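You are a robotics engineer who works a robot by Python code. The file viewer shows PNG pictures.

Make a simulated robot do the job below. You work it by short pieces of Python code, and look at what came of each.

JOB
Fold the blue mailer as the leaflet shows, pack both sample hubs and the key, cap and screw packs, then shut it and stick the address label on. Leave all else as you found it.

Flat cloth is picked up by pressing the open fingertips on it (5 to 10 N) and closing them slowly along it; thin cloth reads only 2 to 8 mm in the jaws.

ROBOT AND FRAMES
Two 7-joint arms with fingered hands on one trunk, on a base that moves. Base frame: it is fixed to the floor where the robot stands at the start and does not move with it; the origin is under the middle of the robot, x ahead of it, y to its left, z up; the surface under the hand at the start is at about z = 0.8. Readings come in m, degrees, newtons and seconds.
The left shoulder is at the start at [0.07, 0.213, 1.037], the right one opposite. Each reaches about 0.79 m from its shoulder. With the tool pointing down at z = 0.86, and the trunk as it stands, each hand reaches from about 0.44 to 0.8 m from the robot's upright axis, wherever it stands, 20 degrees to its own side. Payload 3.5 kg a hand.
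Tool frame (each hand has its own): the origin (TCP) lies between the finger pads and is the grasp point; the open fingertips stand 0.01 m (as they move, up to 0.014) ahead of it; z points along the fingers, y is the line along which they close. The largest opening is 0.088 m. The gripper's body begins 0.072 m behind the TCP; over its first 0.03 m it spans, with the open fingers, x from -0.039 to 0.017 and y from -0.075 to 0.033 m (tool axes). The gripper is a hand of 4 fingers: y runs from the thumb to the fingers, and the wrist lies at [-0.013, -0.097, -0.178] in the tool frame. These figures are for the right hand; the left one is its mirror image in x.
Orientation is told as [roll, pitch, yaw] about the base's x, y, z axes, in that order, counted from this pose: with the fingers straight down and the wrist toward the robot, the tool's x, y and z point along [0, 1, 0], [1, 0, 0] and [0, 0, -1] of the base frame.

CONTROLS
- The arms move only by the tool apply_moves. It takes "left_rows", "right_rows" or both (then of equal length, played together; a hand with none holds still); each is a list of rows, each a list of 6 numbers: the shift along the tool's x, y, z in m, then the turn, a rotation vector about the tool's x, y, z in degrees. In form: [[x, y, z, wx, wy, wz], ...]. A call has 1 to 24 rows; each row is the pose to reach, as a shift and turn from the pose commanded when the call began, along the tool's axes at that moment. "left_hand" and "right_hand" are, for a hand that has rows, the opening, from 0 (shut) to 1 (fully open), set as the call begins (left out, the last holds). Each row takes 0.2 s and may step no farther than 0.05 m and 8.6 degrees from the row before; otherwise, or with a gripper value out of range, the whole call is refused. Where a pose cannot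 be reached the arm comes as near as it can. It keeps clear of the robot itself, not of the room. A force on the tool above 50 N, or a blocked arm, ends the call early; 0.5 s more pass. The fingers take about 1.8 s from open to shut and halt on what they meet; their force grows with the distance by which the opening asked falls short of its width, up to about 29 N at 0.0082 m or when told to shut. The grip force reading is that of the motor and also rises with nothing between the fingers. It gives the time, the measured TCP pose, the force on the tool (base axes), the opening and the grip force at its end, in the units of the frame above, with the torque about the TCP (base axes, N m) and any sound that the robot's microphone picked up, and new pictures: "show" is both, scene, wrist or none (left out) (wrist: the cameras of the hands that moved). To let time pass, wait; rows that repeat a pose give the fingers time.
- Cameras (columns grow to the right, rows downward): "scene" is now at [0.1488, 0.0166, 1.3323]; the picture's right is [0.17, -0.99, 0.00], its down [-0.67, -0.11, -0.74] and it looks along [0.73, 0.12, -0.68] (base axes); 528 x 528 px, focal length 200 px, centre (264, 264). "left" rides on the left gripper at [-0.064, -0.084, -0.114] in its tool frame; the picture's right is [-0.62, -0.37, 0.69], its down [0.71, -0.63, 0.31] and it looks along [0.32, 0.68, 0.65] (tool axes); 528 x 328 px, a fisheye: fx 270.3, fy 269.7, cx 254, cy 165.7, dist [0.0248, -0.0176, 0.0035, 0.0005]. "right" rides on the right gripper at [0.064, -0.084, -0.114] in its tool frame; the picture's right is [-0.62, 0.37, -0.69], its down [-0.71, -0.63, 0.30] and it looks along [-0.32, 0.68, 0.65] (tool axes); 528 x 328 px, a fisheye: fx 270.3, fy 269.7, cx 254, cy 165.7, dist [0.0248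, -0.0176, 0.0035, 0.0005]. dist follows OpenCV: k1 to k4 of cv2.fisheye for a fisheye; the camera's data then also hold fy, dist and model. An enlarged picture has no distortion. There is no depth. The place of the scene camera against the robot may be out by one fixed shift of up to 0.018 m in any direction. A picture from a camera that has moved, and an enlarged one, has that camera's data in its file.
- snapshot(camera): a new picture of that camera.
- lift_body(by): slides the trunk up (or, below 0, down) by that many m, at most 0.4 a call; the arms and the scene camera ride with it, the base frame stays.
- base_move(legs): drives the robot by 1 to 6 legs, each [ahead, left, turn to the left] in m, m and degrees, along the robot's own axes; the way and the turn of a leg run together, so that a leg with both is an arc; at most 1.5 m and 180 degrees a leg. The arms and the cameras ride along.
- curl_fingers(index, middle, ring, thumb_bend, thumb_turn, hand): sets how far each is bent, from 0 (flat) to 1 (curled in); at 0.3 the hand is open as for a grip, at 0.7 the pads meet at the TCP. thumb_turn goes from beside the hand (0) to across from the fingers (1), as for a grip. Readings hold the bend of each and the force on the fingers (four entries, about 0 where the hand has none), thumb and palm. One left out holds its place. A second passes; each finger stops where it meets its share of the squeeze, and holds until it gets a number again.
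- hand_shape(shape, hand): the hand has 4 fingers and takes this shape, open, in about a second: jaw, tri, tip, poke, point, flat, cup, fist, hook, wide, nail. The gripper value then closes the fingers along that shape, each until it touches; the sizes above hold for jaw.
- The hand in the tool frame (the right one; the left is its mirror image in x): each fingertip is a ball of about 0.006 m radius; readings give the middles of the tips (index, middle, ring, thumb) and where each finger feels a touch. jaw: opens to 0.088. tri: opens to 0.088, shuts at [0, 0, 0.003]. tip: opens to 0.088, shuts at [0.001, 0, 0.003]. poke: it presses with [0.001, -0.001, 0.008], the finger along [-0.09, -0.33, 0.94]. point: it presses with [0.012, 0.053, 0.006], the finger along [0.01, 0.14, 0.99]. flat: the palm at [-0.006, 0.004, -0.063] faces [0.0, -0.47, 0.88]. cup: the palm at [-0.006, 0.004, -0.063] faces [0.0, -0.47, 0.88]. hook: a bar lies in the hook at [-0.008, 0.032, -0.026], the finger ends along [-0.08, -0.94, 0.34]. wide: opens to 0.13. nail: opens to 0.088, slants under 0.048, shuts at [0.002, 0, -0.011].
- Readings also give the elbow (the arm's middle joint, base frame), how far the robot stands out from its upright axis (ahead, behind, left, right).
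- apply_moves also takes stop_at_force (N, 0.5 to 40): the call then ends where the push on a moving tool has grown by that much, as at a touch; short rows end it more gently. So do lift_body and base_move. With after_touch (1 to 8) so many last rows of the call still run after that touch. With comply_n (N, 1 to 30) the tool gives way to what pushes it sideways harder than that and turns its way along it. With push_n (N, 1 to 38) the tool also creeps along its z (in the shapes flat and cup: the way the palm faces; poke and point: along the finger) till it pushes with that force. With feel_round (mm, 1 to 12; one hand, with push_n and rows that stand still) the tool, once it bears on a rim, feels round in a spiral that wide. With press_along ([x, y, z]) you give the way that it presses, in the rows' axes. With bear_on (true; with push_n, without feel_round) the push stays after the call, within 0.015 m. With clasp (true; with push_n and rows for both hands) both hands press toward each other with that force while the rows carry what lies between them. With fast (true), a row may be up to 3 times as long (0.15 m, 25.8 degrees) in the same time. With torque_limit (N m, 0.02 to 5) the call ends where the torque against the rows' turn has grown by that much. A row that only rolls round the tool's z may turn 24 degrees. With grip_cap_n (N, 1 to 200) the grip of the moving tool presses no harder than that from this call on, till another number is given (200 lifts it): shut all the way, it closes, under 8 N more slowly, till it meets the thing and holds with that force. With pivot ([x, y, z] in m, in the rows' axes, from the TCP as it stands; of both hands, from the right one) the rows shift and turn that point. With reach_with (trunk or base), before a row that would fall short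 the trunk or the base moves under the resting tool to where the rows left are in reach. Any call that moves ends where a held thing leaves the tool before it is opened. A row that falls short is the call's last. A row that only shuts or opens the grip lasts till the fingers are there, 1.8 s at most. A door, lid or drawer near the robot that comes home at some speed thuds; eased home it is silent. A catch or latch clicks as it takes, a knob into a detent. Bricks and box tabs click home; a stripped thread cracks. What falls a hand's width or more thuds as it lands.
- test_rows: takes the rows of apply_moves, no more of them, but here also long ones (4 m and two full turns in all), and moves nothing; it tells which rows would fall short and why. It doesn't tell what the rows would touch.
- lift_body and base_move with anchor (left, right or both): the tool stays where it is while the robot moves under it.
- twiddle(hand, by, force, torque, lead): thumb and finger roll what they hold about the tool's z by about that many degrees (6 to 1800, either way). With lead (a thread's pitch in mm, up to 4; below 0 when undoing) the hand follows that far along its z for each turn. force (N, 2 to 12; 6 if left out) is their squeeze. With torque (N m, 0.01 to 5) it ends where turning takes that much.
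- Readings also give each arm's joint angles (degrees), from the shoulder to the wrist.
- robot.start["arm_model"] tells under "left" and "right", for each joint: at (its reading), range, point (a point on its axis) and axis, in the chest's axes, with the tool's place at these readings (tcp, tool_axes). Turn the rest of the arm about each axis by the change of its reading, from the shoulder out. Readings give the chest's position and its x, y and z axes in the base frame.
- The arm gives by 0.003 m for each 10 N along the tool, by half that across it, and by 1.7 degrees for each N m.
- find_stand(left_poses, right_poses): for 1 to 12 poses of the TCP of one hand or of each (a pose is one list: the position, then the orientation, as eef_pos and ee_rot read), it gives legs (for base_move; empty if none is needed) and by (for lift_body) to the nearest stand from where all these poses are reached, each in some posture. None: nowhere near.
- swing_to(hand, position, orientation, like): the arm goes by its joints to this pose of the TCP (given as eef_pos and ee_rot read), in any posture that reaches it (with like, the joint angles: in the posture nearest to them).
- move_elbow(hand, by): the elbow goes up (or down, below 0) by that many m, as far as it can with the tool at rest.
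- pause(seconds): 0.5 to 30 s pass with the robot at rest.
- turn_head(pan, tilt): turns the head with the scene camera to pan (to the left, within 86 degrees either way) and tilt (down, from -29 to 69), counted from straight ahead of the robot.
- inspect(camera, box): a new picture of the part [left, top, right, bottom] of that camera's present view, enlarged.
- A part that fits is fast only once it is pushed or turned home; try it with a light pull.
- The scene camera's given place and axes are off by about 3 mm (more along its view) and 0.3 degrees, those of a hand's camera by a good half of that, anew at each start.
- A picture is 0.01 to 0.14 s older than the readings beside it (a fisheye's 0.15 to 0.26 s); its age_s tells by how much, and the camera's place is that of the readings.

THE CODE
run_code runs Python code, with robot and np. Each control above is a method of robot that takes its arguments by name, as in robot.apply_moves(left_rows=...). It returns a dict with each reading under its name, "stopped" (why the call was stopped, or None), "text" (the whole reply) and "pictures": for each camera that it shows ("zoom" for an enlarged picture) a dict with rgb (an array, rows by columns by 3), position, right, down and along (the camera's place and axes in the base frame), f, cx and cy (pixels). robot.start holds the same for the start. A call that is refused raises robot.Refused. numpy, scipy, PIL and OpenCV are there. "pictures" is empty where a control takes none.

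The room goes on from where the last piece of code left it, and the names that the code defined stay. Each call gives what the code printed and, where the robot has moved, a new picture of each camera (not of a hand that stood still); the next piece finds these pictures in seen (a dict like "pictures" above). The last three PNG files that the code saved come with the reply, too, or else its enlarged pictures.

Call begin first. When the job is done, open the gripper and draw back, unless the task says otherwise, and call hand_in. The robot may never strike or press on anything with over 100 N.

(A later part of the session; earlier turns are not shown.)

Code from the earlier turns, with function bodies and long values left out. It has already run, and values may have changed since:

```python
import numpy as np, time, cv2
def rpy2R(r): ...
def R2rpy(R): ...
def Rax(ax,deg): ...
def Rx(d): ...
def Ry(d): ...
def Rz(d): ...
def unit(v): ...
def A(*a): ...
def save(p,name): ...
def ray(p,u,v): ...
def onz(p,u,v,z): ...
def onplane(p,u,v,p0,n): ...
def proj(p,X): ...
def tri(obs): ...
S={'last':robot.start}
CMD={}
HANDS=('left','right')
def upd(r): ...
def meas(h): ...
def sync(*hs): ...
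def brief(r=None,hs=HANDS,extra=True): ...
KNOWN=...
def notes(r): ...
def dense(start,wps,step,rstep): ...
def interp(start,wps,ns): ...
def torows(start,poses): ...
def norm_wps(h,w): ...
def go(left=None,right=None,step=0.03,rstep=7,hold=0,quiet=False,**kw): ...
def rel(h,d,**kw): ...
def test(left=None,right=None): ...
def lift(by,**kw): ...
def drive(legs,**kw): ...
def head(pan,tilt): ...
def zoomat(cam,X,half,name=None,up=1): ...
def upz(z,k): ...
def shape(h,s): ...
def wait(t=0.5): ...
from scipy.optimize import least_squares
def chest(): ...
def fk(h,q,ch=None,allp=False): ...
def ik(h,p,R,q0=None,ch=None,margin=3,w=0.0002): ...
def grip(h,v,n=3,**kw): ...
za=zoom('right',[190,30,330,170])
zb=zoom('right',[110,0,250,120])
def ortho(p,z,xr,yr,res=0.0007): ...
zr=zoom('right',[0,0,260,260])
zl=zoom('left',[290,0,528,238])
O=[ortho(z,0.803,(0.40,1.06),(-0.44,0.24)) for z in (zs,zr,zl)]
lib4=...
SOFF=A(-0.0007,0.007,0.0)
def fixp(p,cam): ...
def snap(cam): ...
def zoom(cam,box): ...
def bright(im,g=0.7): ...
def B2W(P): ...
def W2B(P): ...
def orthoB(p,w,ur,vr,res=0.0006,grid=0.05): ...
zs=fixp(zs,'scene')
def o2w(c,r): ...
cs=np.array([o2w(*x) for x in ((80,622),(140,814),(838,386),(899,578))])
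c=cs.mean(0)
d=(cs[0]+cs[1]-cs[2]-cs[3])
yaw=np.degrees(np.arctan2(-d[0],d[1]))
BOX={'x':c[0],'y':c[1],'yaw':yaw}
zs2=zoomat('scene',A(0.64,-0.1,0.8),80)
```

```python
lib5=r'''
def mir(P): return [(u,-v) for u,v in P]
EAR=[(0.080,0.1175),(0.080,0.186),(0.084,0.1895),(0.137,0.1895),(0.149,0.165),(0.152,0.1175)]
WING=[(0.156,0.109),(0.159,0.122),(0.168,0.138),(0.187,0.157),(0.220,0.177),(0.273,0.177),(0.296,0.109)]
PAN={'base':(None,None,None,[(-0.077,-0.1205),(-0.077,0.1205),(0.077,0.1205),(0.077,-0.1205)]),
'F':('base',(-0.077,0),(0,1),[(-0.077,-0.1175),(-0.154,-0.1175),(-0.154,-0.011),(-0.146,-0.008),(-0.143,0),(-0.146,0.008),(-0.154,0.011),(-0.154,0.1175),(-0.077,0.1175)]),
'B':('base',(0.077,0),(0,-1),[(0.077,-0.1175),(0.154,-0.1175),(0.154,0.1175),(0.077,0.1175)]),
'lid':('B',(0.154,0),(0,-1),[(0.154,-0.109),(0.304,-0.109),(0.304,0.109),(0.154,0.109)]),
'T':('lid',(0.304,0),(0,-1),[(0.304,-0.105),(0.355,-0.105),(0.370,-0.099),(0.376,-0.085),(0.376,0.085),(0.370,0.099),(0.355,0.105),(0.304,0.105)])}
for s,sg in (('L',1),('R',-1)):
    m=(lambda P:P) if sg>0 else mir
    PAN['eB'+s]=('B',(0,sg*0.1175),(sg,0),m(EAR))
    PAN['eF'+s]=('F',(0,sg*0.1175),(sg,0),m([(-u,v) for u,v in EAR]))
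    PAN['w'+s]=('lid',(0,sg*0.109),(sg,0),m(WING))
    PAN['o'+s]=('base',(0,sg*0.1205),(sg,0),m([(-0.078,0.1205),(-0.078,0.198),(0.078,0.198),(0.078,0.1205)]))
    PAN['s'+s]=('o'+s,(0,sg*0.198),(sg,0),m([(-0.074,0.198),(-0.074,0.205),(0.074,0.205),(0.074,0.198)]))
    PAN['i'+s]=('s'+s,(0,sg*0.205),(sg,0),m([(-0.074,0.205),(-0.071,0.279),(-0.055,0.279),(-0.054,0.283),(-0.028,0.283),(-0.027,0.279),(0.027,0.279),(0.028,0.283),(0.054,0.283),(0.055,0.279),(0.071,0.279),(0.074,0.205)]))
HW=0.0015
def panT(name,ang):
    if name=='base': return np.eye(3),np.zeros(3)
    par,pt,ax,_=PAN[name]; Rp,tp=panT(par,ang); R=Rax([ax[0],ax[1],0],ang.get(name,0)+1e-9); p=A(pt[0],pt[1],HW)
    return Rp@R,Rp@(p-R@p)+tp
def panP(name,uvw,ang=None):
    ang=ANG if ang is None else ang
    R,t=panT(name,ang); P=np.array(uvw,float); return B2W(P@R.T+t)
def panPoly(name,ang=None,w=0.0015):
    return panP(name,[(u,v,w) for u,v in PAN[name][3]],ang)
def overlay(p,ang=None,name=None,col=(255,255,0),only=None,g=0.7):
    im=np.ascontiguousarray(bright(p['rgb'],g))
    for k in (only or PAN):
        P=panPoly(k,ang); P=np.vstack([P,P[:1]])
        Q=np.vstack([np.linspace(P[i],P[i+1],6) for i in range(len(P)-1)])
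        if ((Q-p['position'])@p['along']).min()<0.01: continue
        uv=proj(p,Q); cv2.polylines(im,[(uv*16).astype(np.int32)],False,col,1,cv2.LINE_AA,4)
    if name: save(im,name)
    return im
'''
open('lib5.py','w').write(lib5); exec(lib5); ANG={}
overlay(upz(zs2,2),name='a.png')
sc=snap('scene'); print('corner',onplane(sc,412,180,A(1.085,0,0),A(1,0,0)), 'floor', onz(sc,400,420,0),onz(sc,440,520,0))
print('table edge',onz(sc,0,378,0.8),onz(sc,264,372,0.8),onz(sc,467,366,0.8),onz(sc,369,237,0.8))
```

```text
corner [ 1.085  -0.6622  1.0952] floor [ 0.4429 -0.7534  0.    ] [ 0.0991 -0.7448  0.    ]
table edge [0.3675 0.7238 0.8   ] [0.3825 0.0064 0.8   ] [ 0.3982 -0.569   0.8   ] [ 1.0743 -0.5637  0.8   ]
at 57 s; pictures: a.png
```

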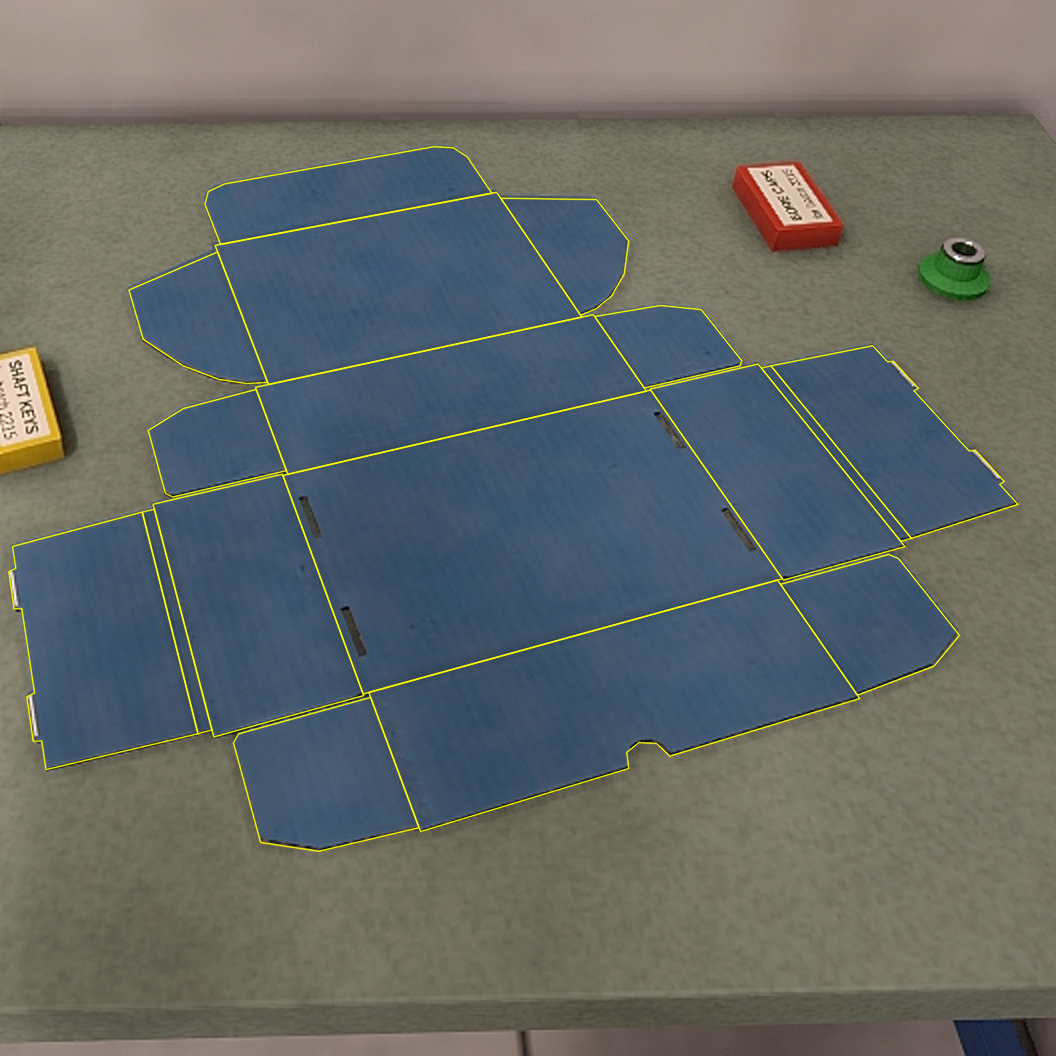

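```python
lib6=r'''
def tips(h):
    p,R=meas(h); return np.array(S['last'][h+'_fingertips'])@R.T+p
def tipT(h,i=0): return np.array(S['last'][h+'_fingertips'][i],float)
def at(P,R,t):
    if np.shape(R)==(3,): R=rpy2R(R)
    return (np.array(P,float)-R@np.array(t,float),R)
def grip(h,v,n=3,**kw):
    return upd(robot.apply_moves(**{h+'_rows':[[0]*6]*n,h+'_hand':float(v)},**kw))
def curl(h,**kw): return upd(robot.curl_fingers(hand=h,**kw))
def look(name='a.png',half=80,up=2,ov=True,c=(0.05,0,0.04),only=None):
    z=zoomat('scene',B2W(c),half,up=up)
    if ov: overlay(z,name=name,only=only)
    else: save(bright(z['rgb']),name)
    return z
'''
open('lib6.py','w').write(lib6); exec(lib6)
head(-60,40); sw=snap('scene'); save(sw,'a.png')
head(-5,48)
grip('right',1.0); shape('right','poke'); shape('left','poke')
print(S['last']['left_fingertips'],S['last']['right_fingertips'])
RL=rpy2R([0,0,-15]); RR=rpy2R([0,0,45])
go(left=[at(B2W([0,0.09,0.2]),RL,tipT('left')),at(B2W([0,0.09,0.025]),RL,tipT('left'))],right=[at(B2W([0,-0.09,0.2]),RR,tipT('right')),at(B2W([0,-0.09,0.025]),RR,tipT('right'))])
print(S['last']['stands out'])
```

```text
[[-0.0025, 0.0023, 0.0034], [0.0081, -0.0028, -0.0351], [0.0205, -0.0059, -0.0415], [-0.0113, 0.0004, -0.0317]] [[0.0023, -0.0001, 0.0028], [-0.0074, -0.0027, -0.0388], [-0.0207, -0.006, -0.0463], [0.0041, -0.0029, -0.0345]]
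L p [0.6124, -0.0075, 0.827] rot [0.1, -0.2, -15.3] F [-0.6, -0.5, 0.1] gap 0.0001 ff [0.0, 0.0, 0.0, 0.0, 0.1, 0.1] q [109, 2, 50, 76, 38, 5, -26]
R p [0.6662, -0.1852, 0.8262] rot [-0.1, 0.1, 44.8] F [0.0, -1.0, 0.7] gap 0.0 ff [0.0, 0.0, 0.0, 0.0, 0.1, 0.1] q [102, 26, 50, 57, 23, -28, -81]
[0.713, 0.265, 0.279, 0.397]
at 67 s; pictures: scene, right, left, a.png
```

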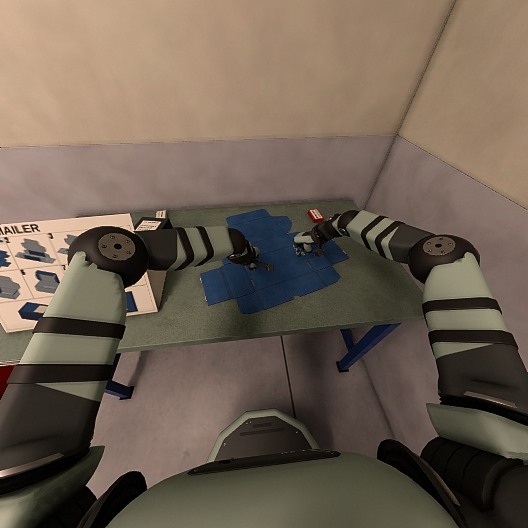

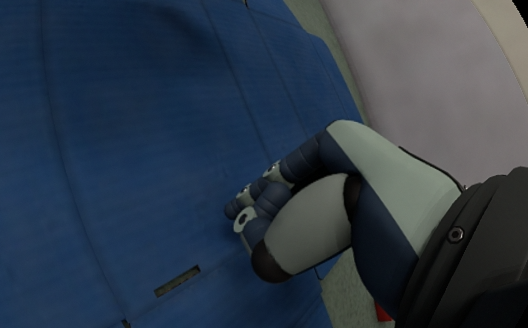

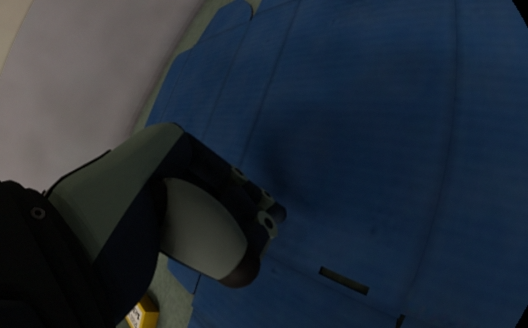

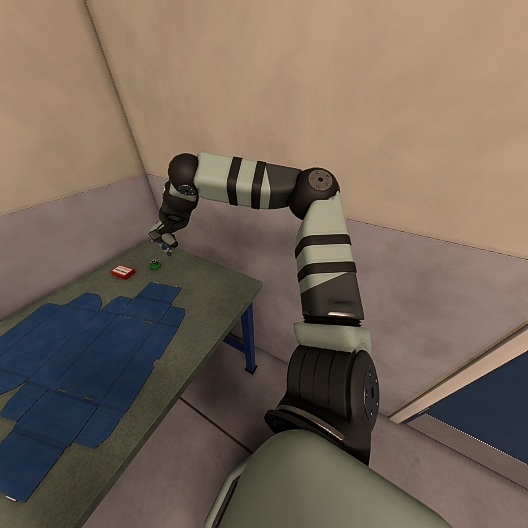

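```python
print('wall floor',onz(sw,385,425,0),onz(sw,228,340,0),onz(sw,440,452,0))
def press(h,F=4,d=0.03,dirn=(0,0,-1),quiet=True):
    r=go(**{h:(CMD[h][0]+d*unit(dirn),None)},step=0.002,stop_at_force=F,quiet=True); return r
for h in HANDS: press(h,3,0.025)
wait(0.5); brief(); print(tips('left')[0],tips('right')[0])
```

```text
wall floor [-0.3422 -0.6489  0.    ] [ 0.717  -0.6145  0.    ] [-0.5958 -0.6695  0.    ]
STOPPED stopped in row 10 (left hand): the force on the tool changed by as much as was asked; the commanded pose now lies on the row's line, as far along as the tool got
  >> stopped in row 10 (left hand): the force on the tool changed by as much as was asked; the commanded pose now lies on the row's line, as far along as the tool got
STOPPED stopped in row 10 (right hand): the force on the tool changed by as much as was asked; the commanded pose now lies on the row's line, as far along as the tool got
  >> stopped in row 10 (right hand): the force on the tool changed by as much as was asked; the commanded pose now lies on the row's line, as far along as the tool got
L p [0.6146, -0.0063, 0.8124] rot [0.1, -0.2, -15.3] F [-1.3, 0.6, 2.2] gap 0.0001 ff [1.6, 0.0, 0.0, 0.1, 0.1, 0.0] q [108, 1, 48, 75, 36, 6, -26]
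R p [0.6656, -0.186, 0.8115] rot [0.0, 0.2, 44.8] F [-0.4, 0.2, 0.0] gap 0.0 ff [0.7, 0.0, 0.0, 0.1, 0.1, 0.0] q [100, 25, 50, 56, 22, -28, -81]
[ 0.6143 -0.0091  0.8096] [ 0.6639 -0.1844  0.8087]
at 73 s; pictures: scene, right, left
```

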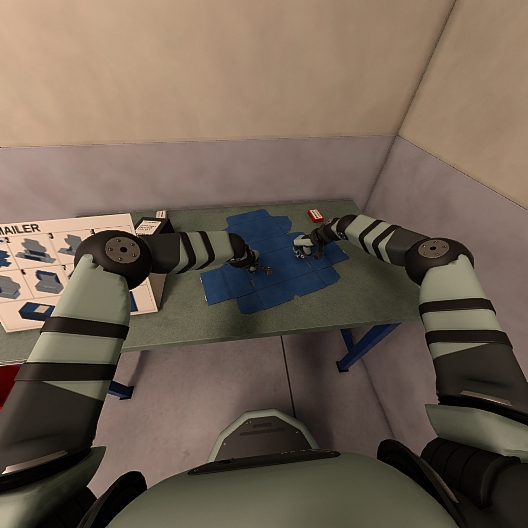

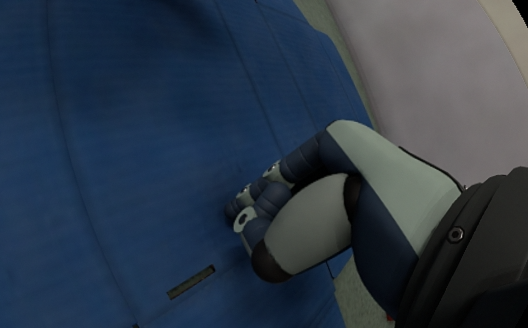

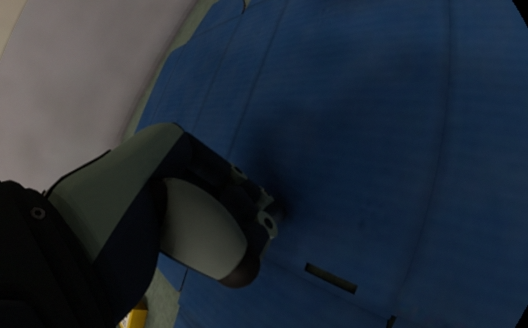

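```python
def notes(r):
    for l in r['text'].split('\n'):
        if l.strip() and not l.startswith('stopped in') and (not l.startswith(KNOWN) or '_touch' in l and S.get('touch')): print('  >>',l)
def dragbox(x,y,yaw,n=8,hands=HANDS,turn=True,**kw):
    W={h:[] for h in hands}; c0=A(BOX['x'],BOX['y'],0); y0=BOX['yaw']
    for i in range(1,n+1):
        f=i/n; c=c0+(A(x,y,0)-c0)*f; Q=Rz((yaw-y0)*f+1e-9)
        for h in hands: W[h].append((c+Q@(CMD[h][0]-c0),Q@CMD[h][1] if turn else CMD[h][1]))
    r=go(**W,step=0.008,rstep=2,**kw); BOX.update(x=x,y=y,yaw=yaw); return r
go(left=CMD['left'][0]+A(0,0,-0.001),right=CMD['right'][0]+A(0,0,-0.0015))
dragbox(0.575,-0.09,0.0)
z=look()
```

```text
L p [0.615, -0.0062, 0.8123] rot [0.1, -0.3, -15.3] F [-0.4, -0.5, 2.7] gap 0.0001 ff [3.2, 0.0, 0.0, 0.0, 0.0, 0.0] q [107, 1, 48, 75, 36, 7, -26]
R p [0.6661, -0.1842, 0.8119] rot [-0.1, 0.1, 44.8] F [-0.2, -0.1, 1.3] gap 0.0 ff [1.9, 0.0, 0.0, 0.0, 0.0, 0.0] q [100, 25, 49, 56, 22, -28, -81]
L p [0.5762, 0.0024, 0.8111] rot [0.0, -0.3, -32.6] F [-0.6, 0.6, 3.0] gap 0.0001 ff [3.2, 0.0, 0.0, 0.1, 0.0, 0.1] q [111, 9, 45, 88, 24, 6, -41]
R p [0.573, -0.1831, 0.8121] rot [0.0, -0.2, 27.7] F [0.4, -0.5, 2.1] gap 0.0 ff [1.8, 0.0, 0.1, 0.0, 0.0, 0.0] q [109, 41, 50, 96, 28, 6, -63]
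at 77 s; pictures: scene, right, left, a.png
```

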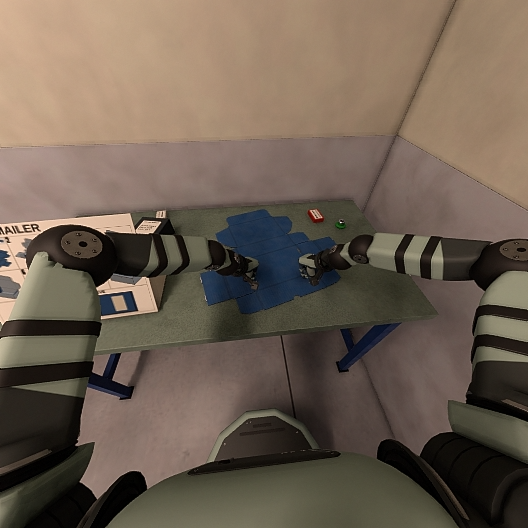

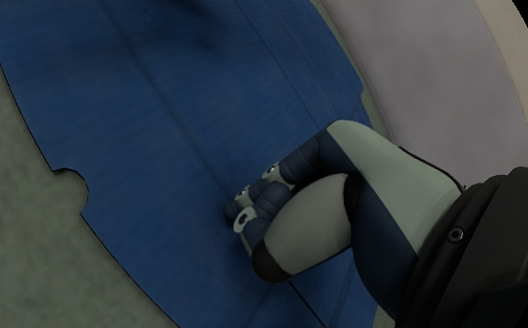

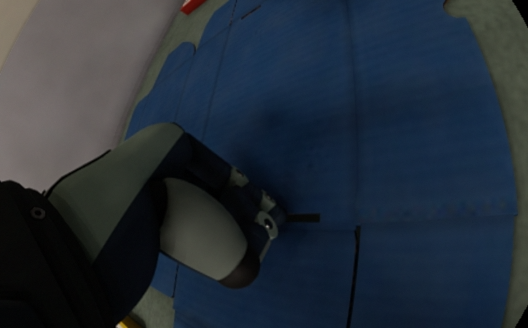

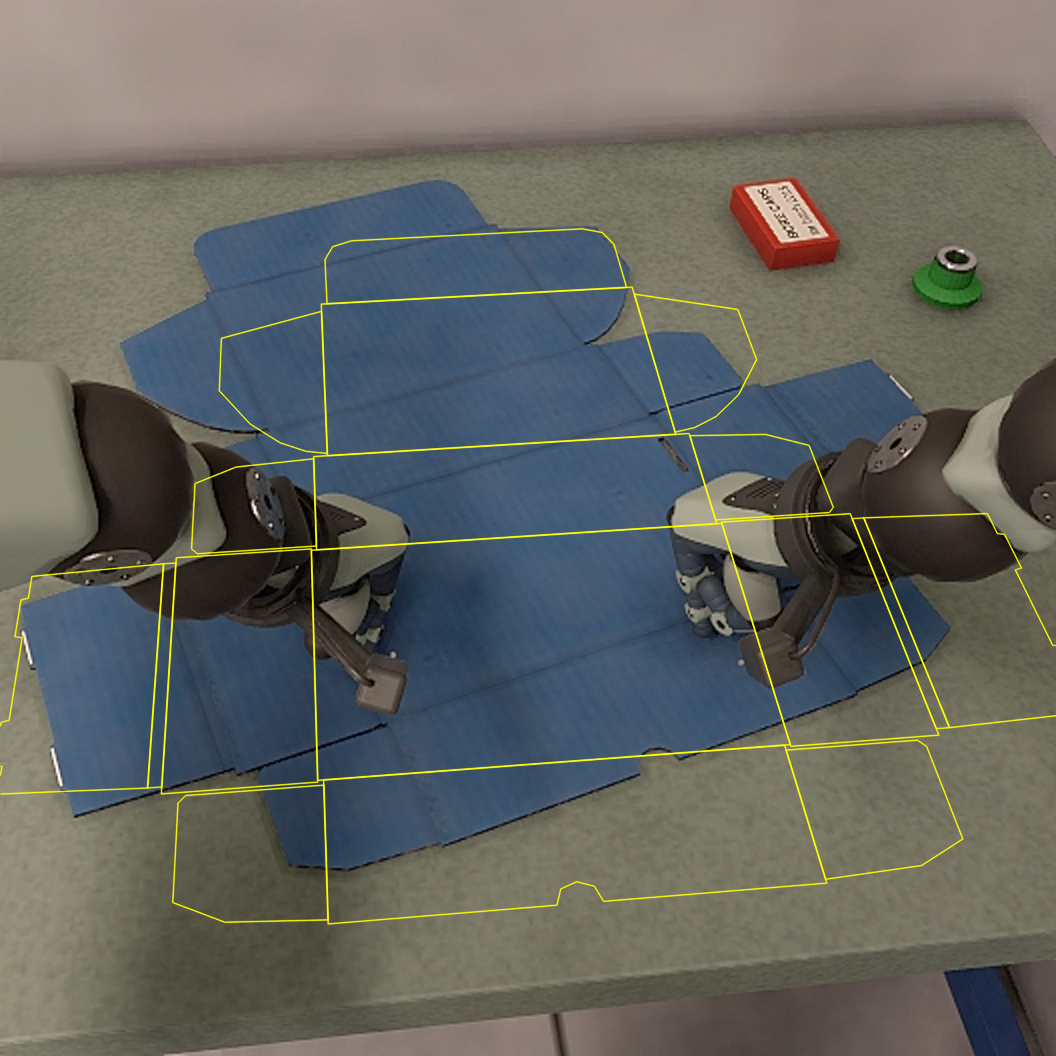

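```python
BOX.update(x=0.6393,y=-0.0955,yaw=17.28)
go(left=CMD['left'][0]+A(0,0,0.03),right=CMD['right'][0]+A(0,0,0.03),quiet=True)
shape('left','jaw'); shape('right','jaw')
print(S['last']['left_fingertips'],S['last']['right_fingertips'])
go(left=(B2W([0,0.095,0.025]),[0,0,-15]),right=(B2W([0,-0.095,0.025]),[0,0,45]),quiet=True)
for h in HANDS: press(h,6,0.025)
S['touch']=True; wait(0.5); brief(); S['touch']=False
```

```text
[[-0.0052, 0.0505, 0.0024], [0.01, 0.0498, 0.0032], [0.0231, 0.0493, -0.0001], [-0.0003, -0.05, 0.0011]] [[0.0032, 0.0469, 0.0028], [-0.0085, 0.0448, 0.0038], [-0.0227, 0.0452, 0.0013], [-0.0004, -0.0472, 0.0017]]
STOPPED stopped in row 11 (left hand): the force on the tool changed by as much as was asked; the commanded pose now lies on the row's line, as far along as the tool got
STOPPED stopped in row 11 (right hand): the force on the tool changed by as much as was asked; the commanded pose now lies on the row's line, as far along as the tool got
L p [0.6081, -0.0036, 0.8129] rot [0.0, -0.8, -15.5] F [-2.2, -0.4, 2.5] gap 0.0826 ff [0.1, 2.5, 0.1, 0.0, 0.1, 0.0] q [109, 2, 47, 78, 35, 8, -24]
R p [0.669, -0.1864, 0.812] rot [-0.2, -0.3, 44.6] F [-0.9, -0.6, 1.8] gap 0.0869 ff [0.0, 1.9, 0.0, 0.0, 0.0, 0.0] q [100, 25, 48, 55, 20, -28, -80]
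  >> left_touch: [-, [0.0079, 0.0511, 0.0099], -, -]
  >> right_touch: [-, [-0.0067, 0.0536, 0.01], -, -]
at 88 s; pictures: scene, right, left
```

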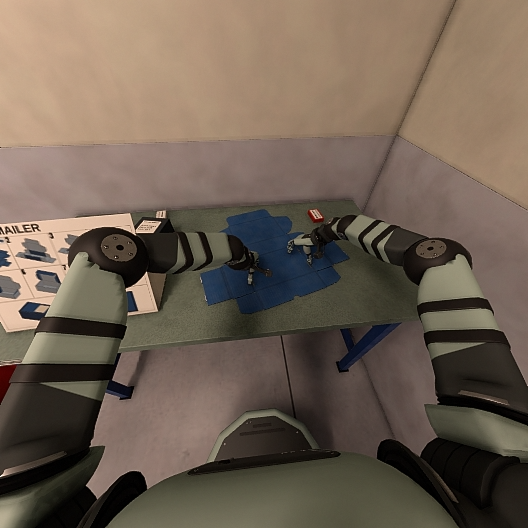

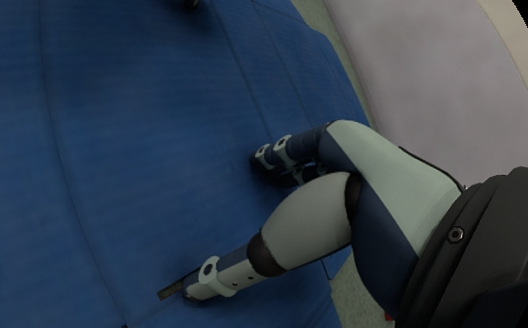

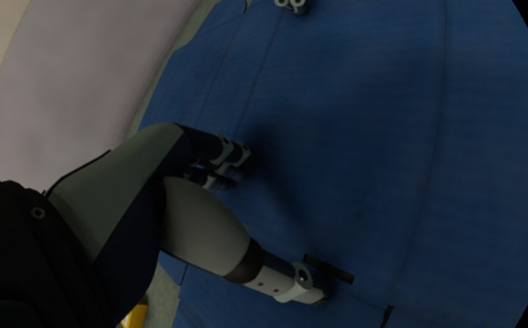

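```python
S['touch']=True
go(left=CMD['left'][0]+A(0,0,-0.003),right=CMD['right'][0]+A(0,0,-0.003),hold=2)
dragbox(0.615,-0.093,11.0,n=4)
S['touch']=False
z=look()
```

```text
L p [0.6081, -0.0037, 0.8112] rot [0.1, -1.1, -15.3] F [-1.5, 0.2, 6.0] gap 0.0831 ff [0.1, 5.5, 0.0, 0.0, 0.1, 0.0] q [109, 2, 46, 78, 35, 8, -24]
R p [0.6704, -0.186, 0.8111] rot [-0.3, -0.6, 44.5] F [-0.2, -1.2, 5.0] gap 0.0869 ff [0.1, 4.5, 0.0, 0.1, 0.0, 0.1] q [100, 25, 48, 55, 20, -28, -80]
  >> left_touch: [-, [0.0078, 0.052, 0.0095], -, -]
  >> right_touch: [-, [-0.0071, 0.0529, 0.0091], -, -]
L p [0.5956, 0.0014, 0.8111] rot [0.1, -1.2, -21.5] F [2.3, 0.3, 4.9] gap 0.0837 ff [0.0, 4.7, 0.1, 0.0, 0.4, 0.0] q [110, 5, 45, 83, 30, 8, -29]
R p [0.6348, -0.1855, 0.812] rot [-0.2, -0.9, 38.3] F [1.4, 0.8, 5.5] gap 0.0869 ff [0.0, 4.8, 0.0, 0.0, 0.0, 0.1] q [104, 33, 49, 74, 22, -14, -74]
  >> left_touch: [-, [0.0079, 0.0542, 0.0098], -, [-0.0001, -0.0506, 0.0072]]
  >> right_touch: [-, [-0.0074, 0.0531, 0.0101], -, -]
at 91 s; pictures: scene, right, left, a.png
```

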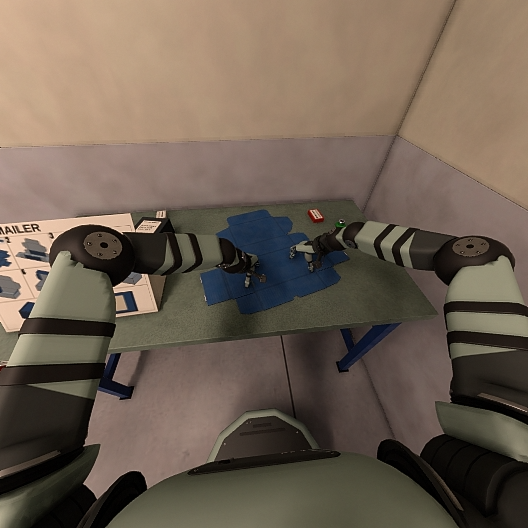

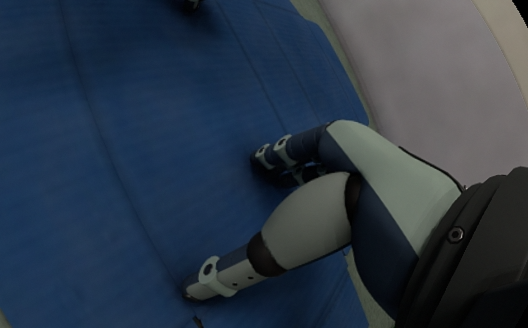

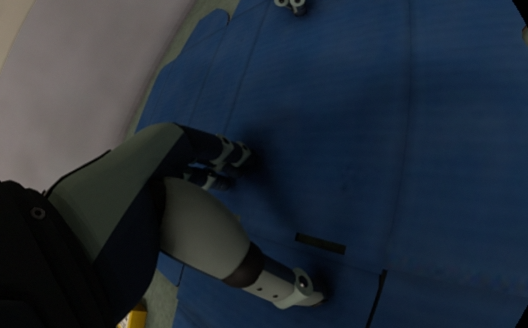

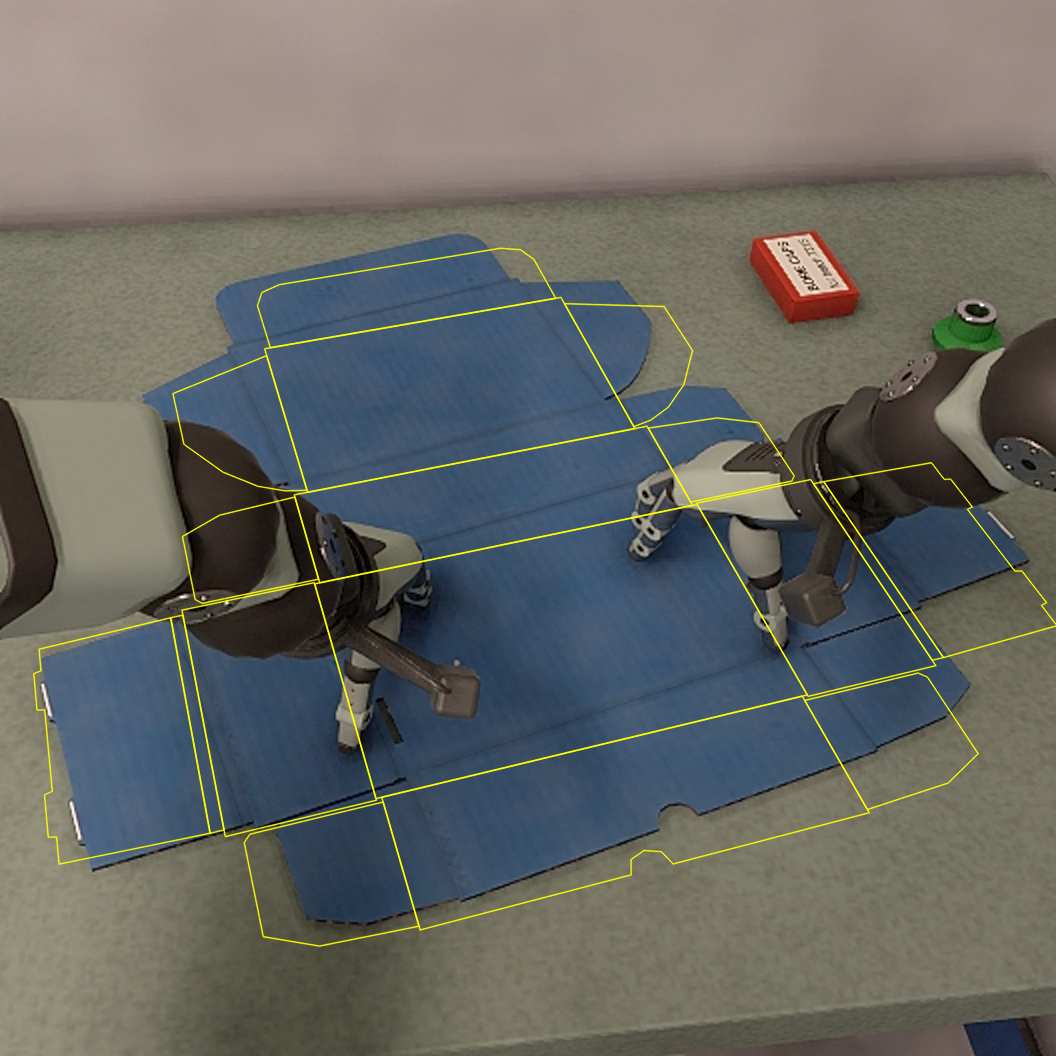

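```python
BOX.update(x=0.6393,y=-0.0955,yaw=17.28)
go(left=CMD['left'][0]+A(0,0,0.03),right=CMD['right'][0]+A(0,0,0.03),quiet=True)
shape('left','flat'); shape('right','flat')
print(S['last']['left_fingertips'],S['last']['right_fingertips'])
go(left=at(B2W([0,0.10,0.025]),[0,0,-10],tipT('left',1)),right=at(B2W([0,-0.10,0.025]),[0,0,35],tipT('right',1)),quiet=True)
for h in HANDS: press(h,3,0.025)
go(left=CMD['left'][0]+A(0,0,-0.002),right=CMD['right'][0]+A(0,0,-0.002),hold=2,quiet=True)
S['touch']=True; wait(0.5); brief()
dragbox(0.615,-0.093,11.0,n=4)
S['touch']=False
z=look()
```

```text
[[-0.0084, 0.0775, -0.017], [0.0089, 0.0886, -0.0172], [0.0266, 0.0821, -0.0199], [-0.0348, 0.0467, -0.039]] [[0.0101, 0.0776, -0.0164], [-0.0091, 0.0861, -0.0127], [-0.0284, 0.078, -0.0158], [0.041, 0.0427, -0.0378]]
STOPPED stopped in row 12 (left hand): the force on the tool changed by as much as was asked; the commanded pose now lies on the row's line, as far along as the tool got
L p [0.5211, 0.0062, 0.7888] rot [0.0, -1.4, -10.4] F [0.8, -0.3, 2.6] gap 0.0805 ff [0.0, 2.6, 0.0, 0.1, 0.0, 0.0] q [111, 4, 48, 101, 42, 24, -6]
R p [0.5933, -0.2326, 0.7888] rot [0.0, -1.0, 34.5] F [-1.4, 0.0, 4.3] gap 0.0806 ff [0.1, 4.4, 0.0, 0.1, 0.0, 0.0] q [105, 44, 46, 85, 20, -7, -76]
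  >> left_touch: [-, [0.0094, 0.0881, -0.0121], -, -]
  >> right_touch: [-, [-0.0085, 0.0888, -0.0129], -, -]
L p [0.5084, 0.0204, 0.7887] rot [0.0, -1.0, -16.5] F [-0.3, -0.4, 3.8] gap 0.0805 ff [0.0, 4.2, 0.0, 0.1, 0.0, 0.1] q [113, 8, 45, 106, 36, 26, -14]
R p [0.5554, -0.2258, 0.7893] rot [0.2, -1.0, 27.9] F [2.2, 0.7, 5.7] gap 0.0806 ff [0.0, 4.6, 0.0, 0.0, 0.0, 0.1] q [109, 48, 46, 99, 23, 6, -69]
  >> left_touch: [-, [0.0084, 0.0891, -0.0135], -, -]
  >> right_touch: [-, [-0.0094, 0.0888, -0.0119], -, -]
at 105 s; pictures: scene, right, left, a.png
```

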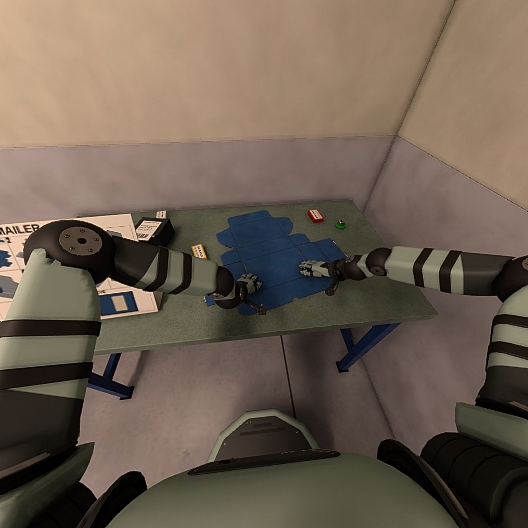

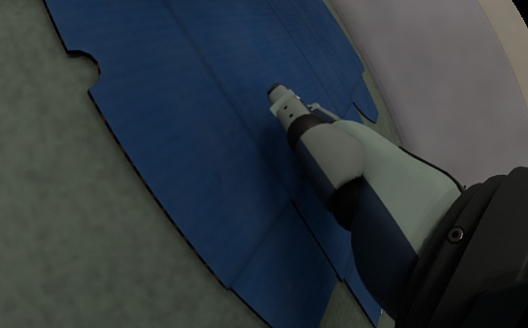

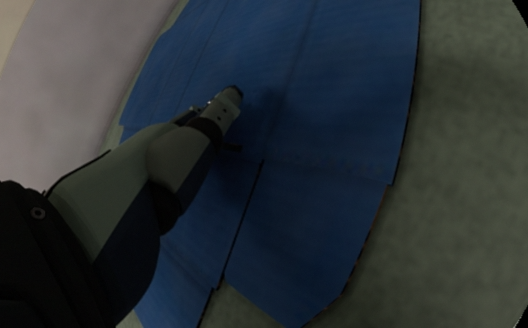

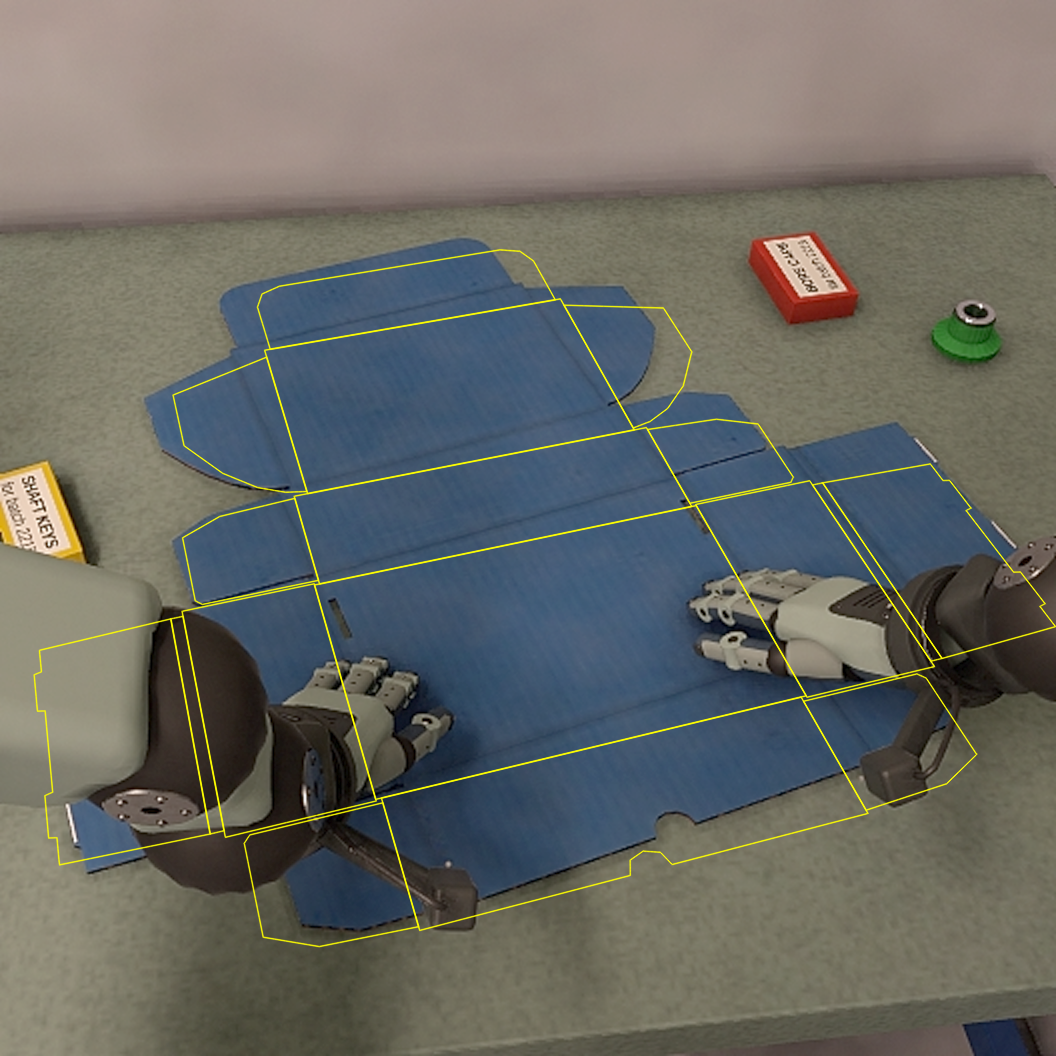

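```python
lib7=r'''
from scipy.optimize import minimize
def label(p):
    im=cv2.GaussianBlur(p['rgb'],(0,0),0.7).astype(float)+1; r,g,b=im[...,0],im[...,1],im[...,2]
    blue=(b>1.45*r)&(b>1.12*g)&(b>28)
    bg=(~blue)&(g>b*1.08)&(g>r*0.92)&(g<r*1.25)&(g>40)&(g<135)
    return blue.astype(np.float32)-bg.astype(np.float32)
def silh(p,ang,w=0.002):
    m=np.zeros(p['rgb'].shape[:2],np.uint8)
    for k in PAN:
        P=panPoly(k,ang,w)
        if ((P-p['position'])@p['along']).min()<0.01: continue
        cv2.fillPoly(m,[(proj(p,P)*16).astype(np.int32)],255,cv2.LINE_AA,4)
    return m
def setpar(keys,x):
    for k,v in zip(keys,x):
        if k in('x','y'): BOX[k]=v/1000
        elif k=='yaw': BOX[k]=v/3
        else: ANG[k]=v
def getpar(keys): return np.array([BOX[k]*1000 if k in('x','y') else BOX[k]*3 if k=='yaw' else ANG.get(k,0) for k in keys],float)
def showpar(): print({k:round(float(v),4) for k,v in BOX.items()},{k:round(float(v),1) for k,v in ANG.items()})
def fit_sil(ps,keys=('x','y','yaw'),span=6):
    if isinstance(ps,dict): ps=[ps]
    L=[label(p) for p in ps]
    def f(x):
        setpar(keys,x); return -sum(float((silh(p,ANG)*l).sum()) for p,l in zip(ps,L))/255
    x=getpar(keys)
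    for sp in (span,span/3):
        sim=np.vstack([x,x+sp*np.eye(len(x))])
        x=minimize(f,x,method='Nelder-Mead',options=dict(initial_simplex=sim,xatol=0.1,fatol=1,maxfev=120*len(x))).x
    setpar(keys,x); showpar()
def fit_pts(obs,keys):
    x0=getpar(keys)
    def f(x):
        setpar(keys,x); return np.r_[np.concatenate([proj(p,panP(k,(u,v,0.0015)))[0]-np.array(uv) for p,k,(u,v),uv in obs]),(x-x0)*0.01]
    s=least_squares(f,x0,diff_step=None,x_scale=1.0); setpar(keys,s.x); showpar(); print('res',np.round(s.fun[:2*len(obs)],1))
def RB(r,p,y): return Rz(BOX['yaw']+1e-9)@rpy2R([r,p,y])
'''
open('lib7.py','w').write(lib7); exec(lib7)
BOX.update(x=0.6393,y=-0.0955,yaw=17.28)
go(left=CMD['left'][0]+A(0,0,0.05),right=CMD['right'][0]+A(0,0,0.05),quiet=True)
shape('left','poke'); shape('right','nail'); grip('right',0.55,5)
go(left=at(B2W([0.02,0.075,0.03]),[0,0,-25],tipT('left')),right=at(B2W([-0.175,-0.05,0.04]),RB(0,-4,0),tipT('right',3)))
z=zoomat('scene',B2W([0.05,0,0]),80); t=time.time(); fit_sil(z); print(time.time()-t); overlay(upz(z,2),name='a.png')
print(S['last']['right_fingertips'],S['last']['stands out'])
```

```text
!! off left [ 0.0016 -0.0006 -0.0039] 0.5
L p [0.6389, -0.017, 0.8291] rot [-0.3, 0.4, -25.2] F [-0.4, 0.4, -0.1] gap 0.0004 ff [0.0, 0.1, 0.1, 0.0, 0.0, 0.1] q [108, -1, 43, 66, 27, -6, -35]
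R p [0.5159, -0.1844, 0.8311] rot [0.0, -4.1, 16.8] F [-0.5, -0.4, 0.0] gap 0.0489 ff [0.0, 0.0, 0.0, 0.1, 0.0, 0.1] q [116, 48, 49, 117, 34, 24, -47]
{'x': 0.6323, 'y': -0.0959, 'yaw': 16.1315} {}
0.8923952579498291
[[0.0005, 0.0304, -0.0095], [-0.0079, -0.0038, -0.0399], [-0.0209, -0.0062, -0.0463], [-0.0005, -0.0314, -0.011]] [0.682, 0.265, 0.275, 0.495]
at 112 s; pictures: scene, right, left, a.png
```

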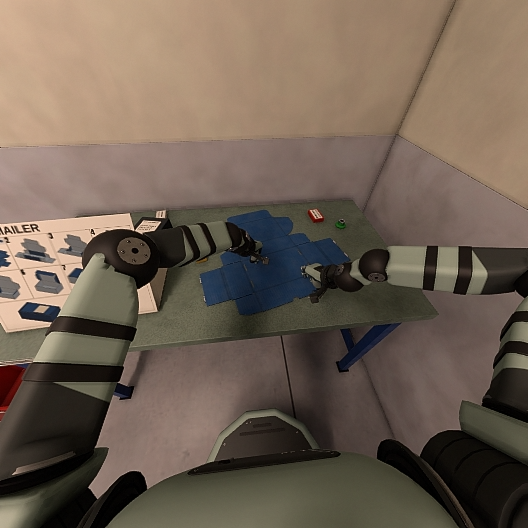

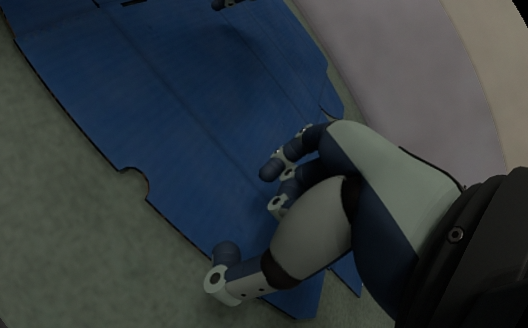

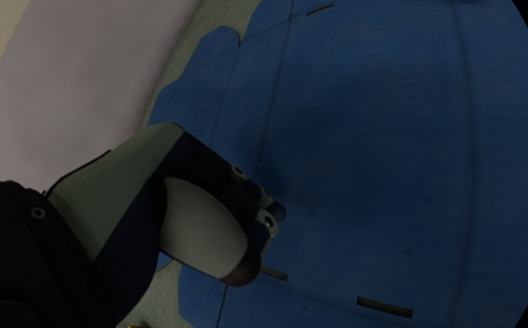

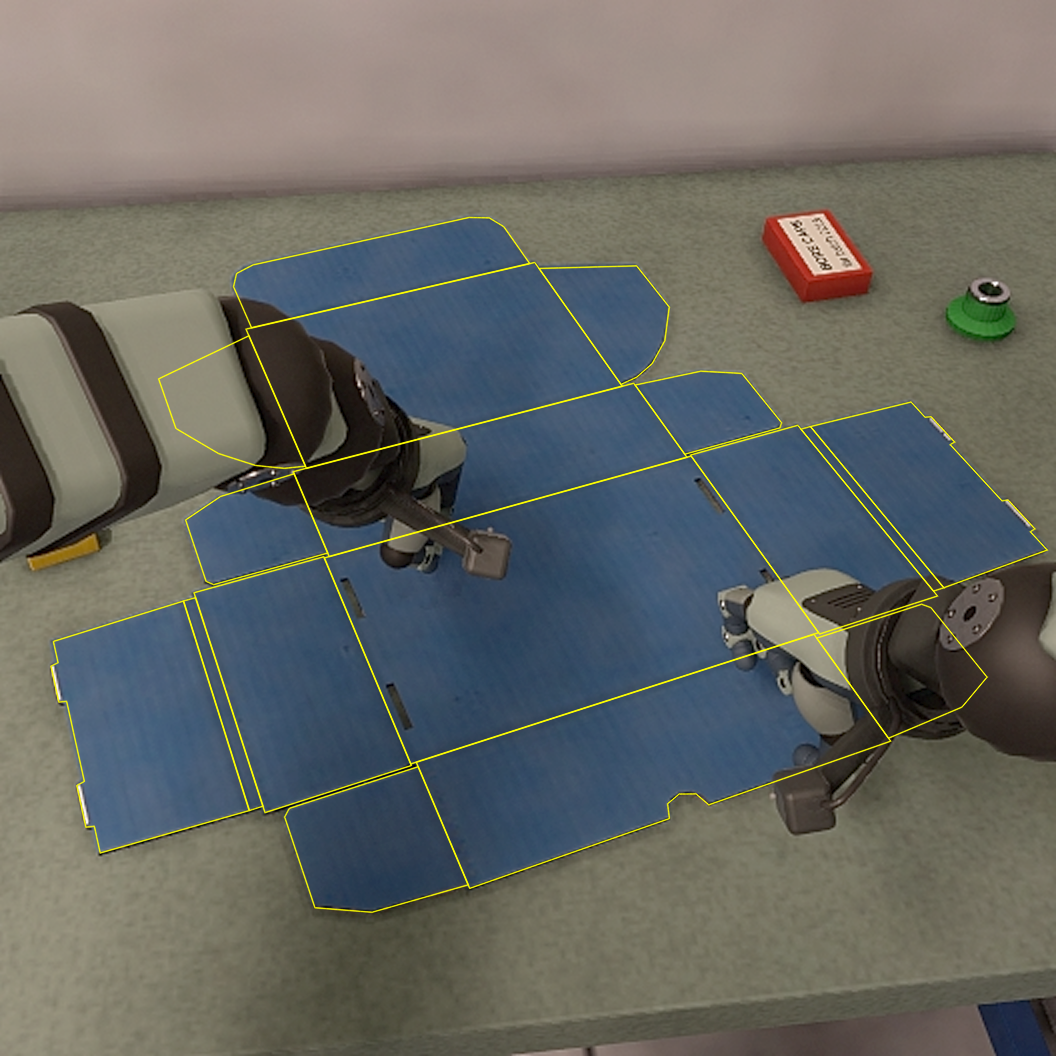

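```python
wait(0.5); print(meas('left')[0]-CMD['left'][0],meas('right')[0]-CMD['right'][0]); sync()
def tb(h,i=0): return W2B(tips(h)[i])
press('left',3,0.03); rel('left',[0,0,-0.003],quiet=True)
tT=tipT('right',3)
go(right=at(B2W([-0.170,-0.05,0.018]),RB(0,-4,0),tT),quiet=True)
press('right',2,0.02)
S['touch']=True
wait(0.5); brief(); print(tb('right',3),tb('right',0))
U=lambda: Rz(BOX['yaw']+1e-9)
for i in range(4):
    rel('right',U()@A(0.004,0,-0.0005 if i==0 else 0),hold=1); print(tb('right',3))
zr=zoomat('right',tips('right')[3],60,'a.png')
```

```text
[-0.0003  0.      0.0001] [-0.0017  0.0008 -0.0001]
STOPPED stopped in row 12 (left hand): the force on the tool changed by as much as was asked; the commanded pose now lies on the row's line, as far along as the tool got
STOPPED stopped in row 8 (right hand): the force on the tool changed by as much as was asked; the commanded pose now lies on the row's line, as far along as the tool got
L p [0.6395, -0.0176, 0.8114] rot [-0.4, 0.2, -25.0] F [1.1, 0.0, -0.6] gap 0.0004 ff [0.2, 0.0, 0.1, 0.0, 0.0, 0.0] q [106, -2, 42, 65, 26, -5, -35]
R p [0.5154, -0.1804, 0.7984] rot [0.1, -4.0, 16.1] F [0.2, -0.2, 0.8] gap 0.0489 ff [0.0, 0.0, 0.1, 0.0, 0.7, 0.1] q [111, 46, 47, 116, 30, 28, -49]
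  >> right_touch: [-, -, -, [-0.0034, -0.0278, -0.0025]]
[-0.1679 -0.0492  0.0072] [-0.1061 -0.0483  0.01  ]
R p [0.5186, -0.1803, 0.7987] rot [0.1, -4.0, 16.1] F [-1.1, -1.9, 2.0] gap 0.0489 ff [0.1, 0.1, 0.0, 0.1, 2.4, 0.1] q [111, 46, 47, 115, 30, 27, -49]
  >> left_touch: [[-0.0034, 0.0035, 0.0091], -, -, -]
  >> right_touch: [-, -, -, [-0.0033, -0.0286, -0.0027]]
[-0.1648 -0.05    0.0075]
R p [0.5229, -0.1787, 0.798] rot [0.1, -4.0, 16.1] F [-0.5, -0.9, 1.7] gap 0.0482 ff [0.1, 0.0, 0.0, 0.1, 1.9, 0.0] q [111, 45, 47, 114, 30, 27, -49]
  >> left_touch: [[-0.0042, 0.0029, 0.0083], -, -, -]
  >> right_touch: [-, -, -, [-0.0022, -0.0271, -0.0036]]
[-0.1602 -0.0497  0.0068]
R p [0.5256, -0.1783, 0.798] rot [0.1, -4.0, 16.1] F [-1.8, 0.0, 0.2] gap 0.0482 ff [0.0, 0.1, 0.1, 0.0, 1.3, 0.0] q [110, 45, 47, 113, 29, 27, -49]
  >> left_touch: [[-0.0035, 0.003, 0.0087], -, -, -]
  >> right_touch: [-, -, -, [0.0003, -0.027, -0.0065]]
[-0.1575 -0.0501  0.0068]
R p [0.5306, -0.1775, 0.7996] rot [0.1, -4.0, 16.1] F [-0.7, 0.4, 0.4] gap 0.0482 ff [0.0, 0.1, 0.0, 0.0, 0.9, 0.0] q [110, 44, 48, 112, 29, 26, -49]
  >> left_touch: [[-0.0031, 0.0036, 0.0088], -, -, -]
  >> right_touch: [-, -, -, [0.0, -0.0271, -0.006]]
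[-0.1525 -0.0507  0.0084]
at 123 s; pictures: scene, right, left, a.png
```

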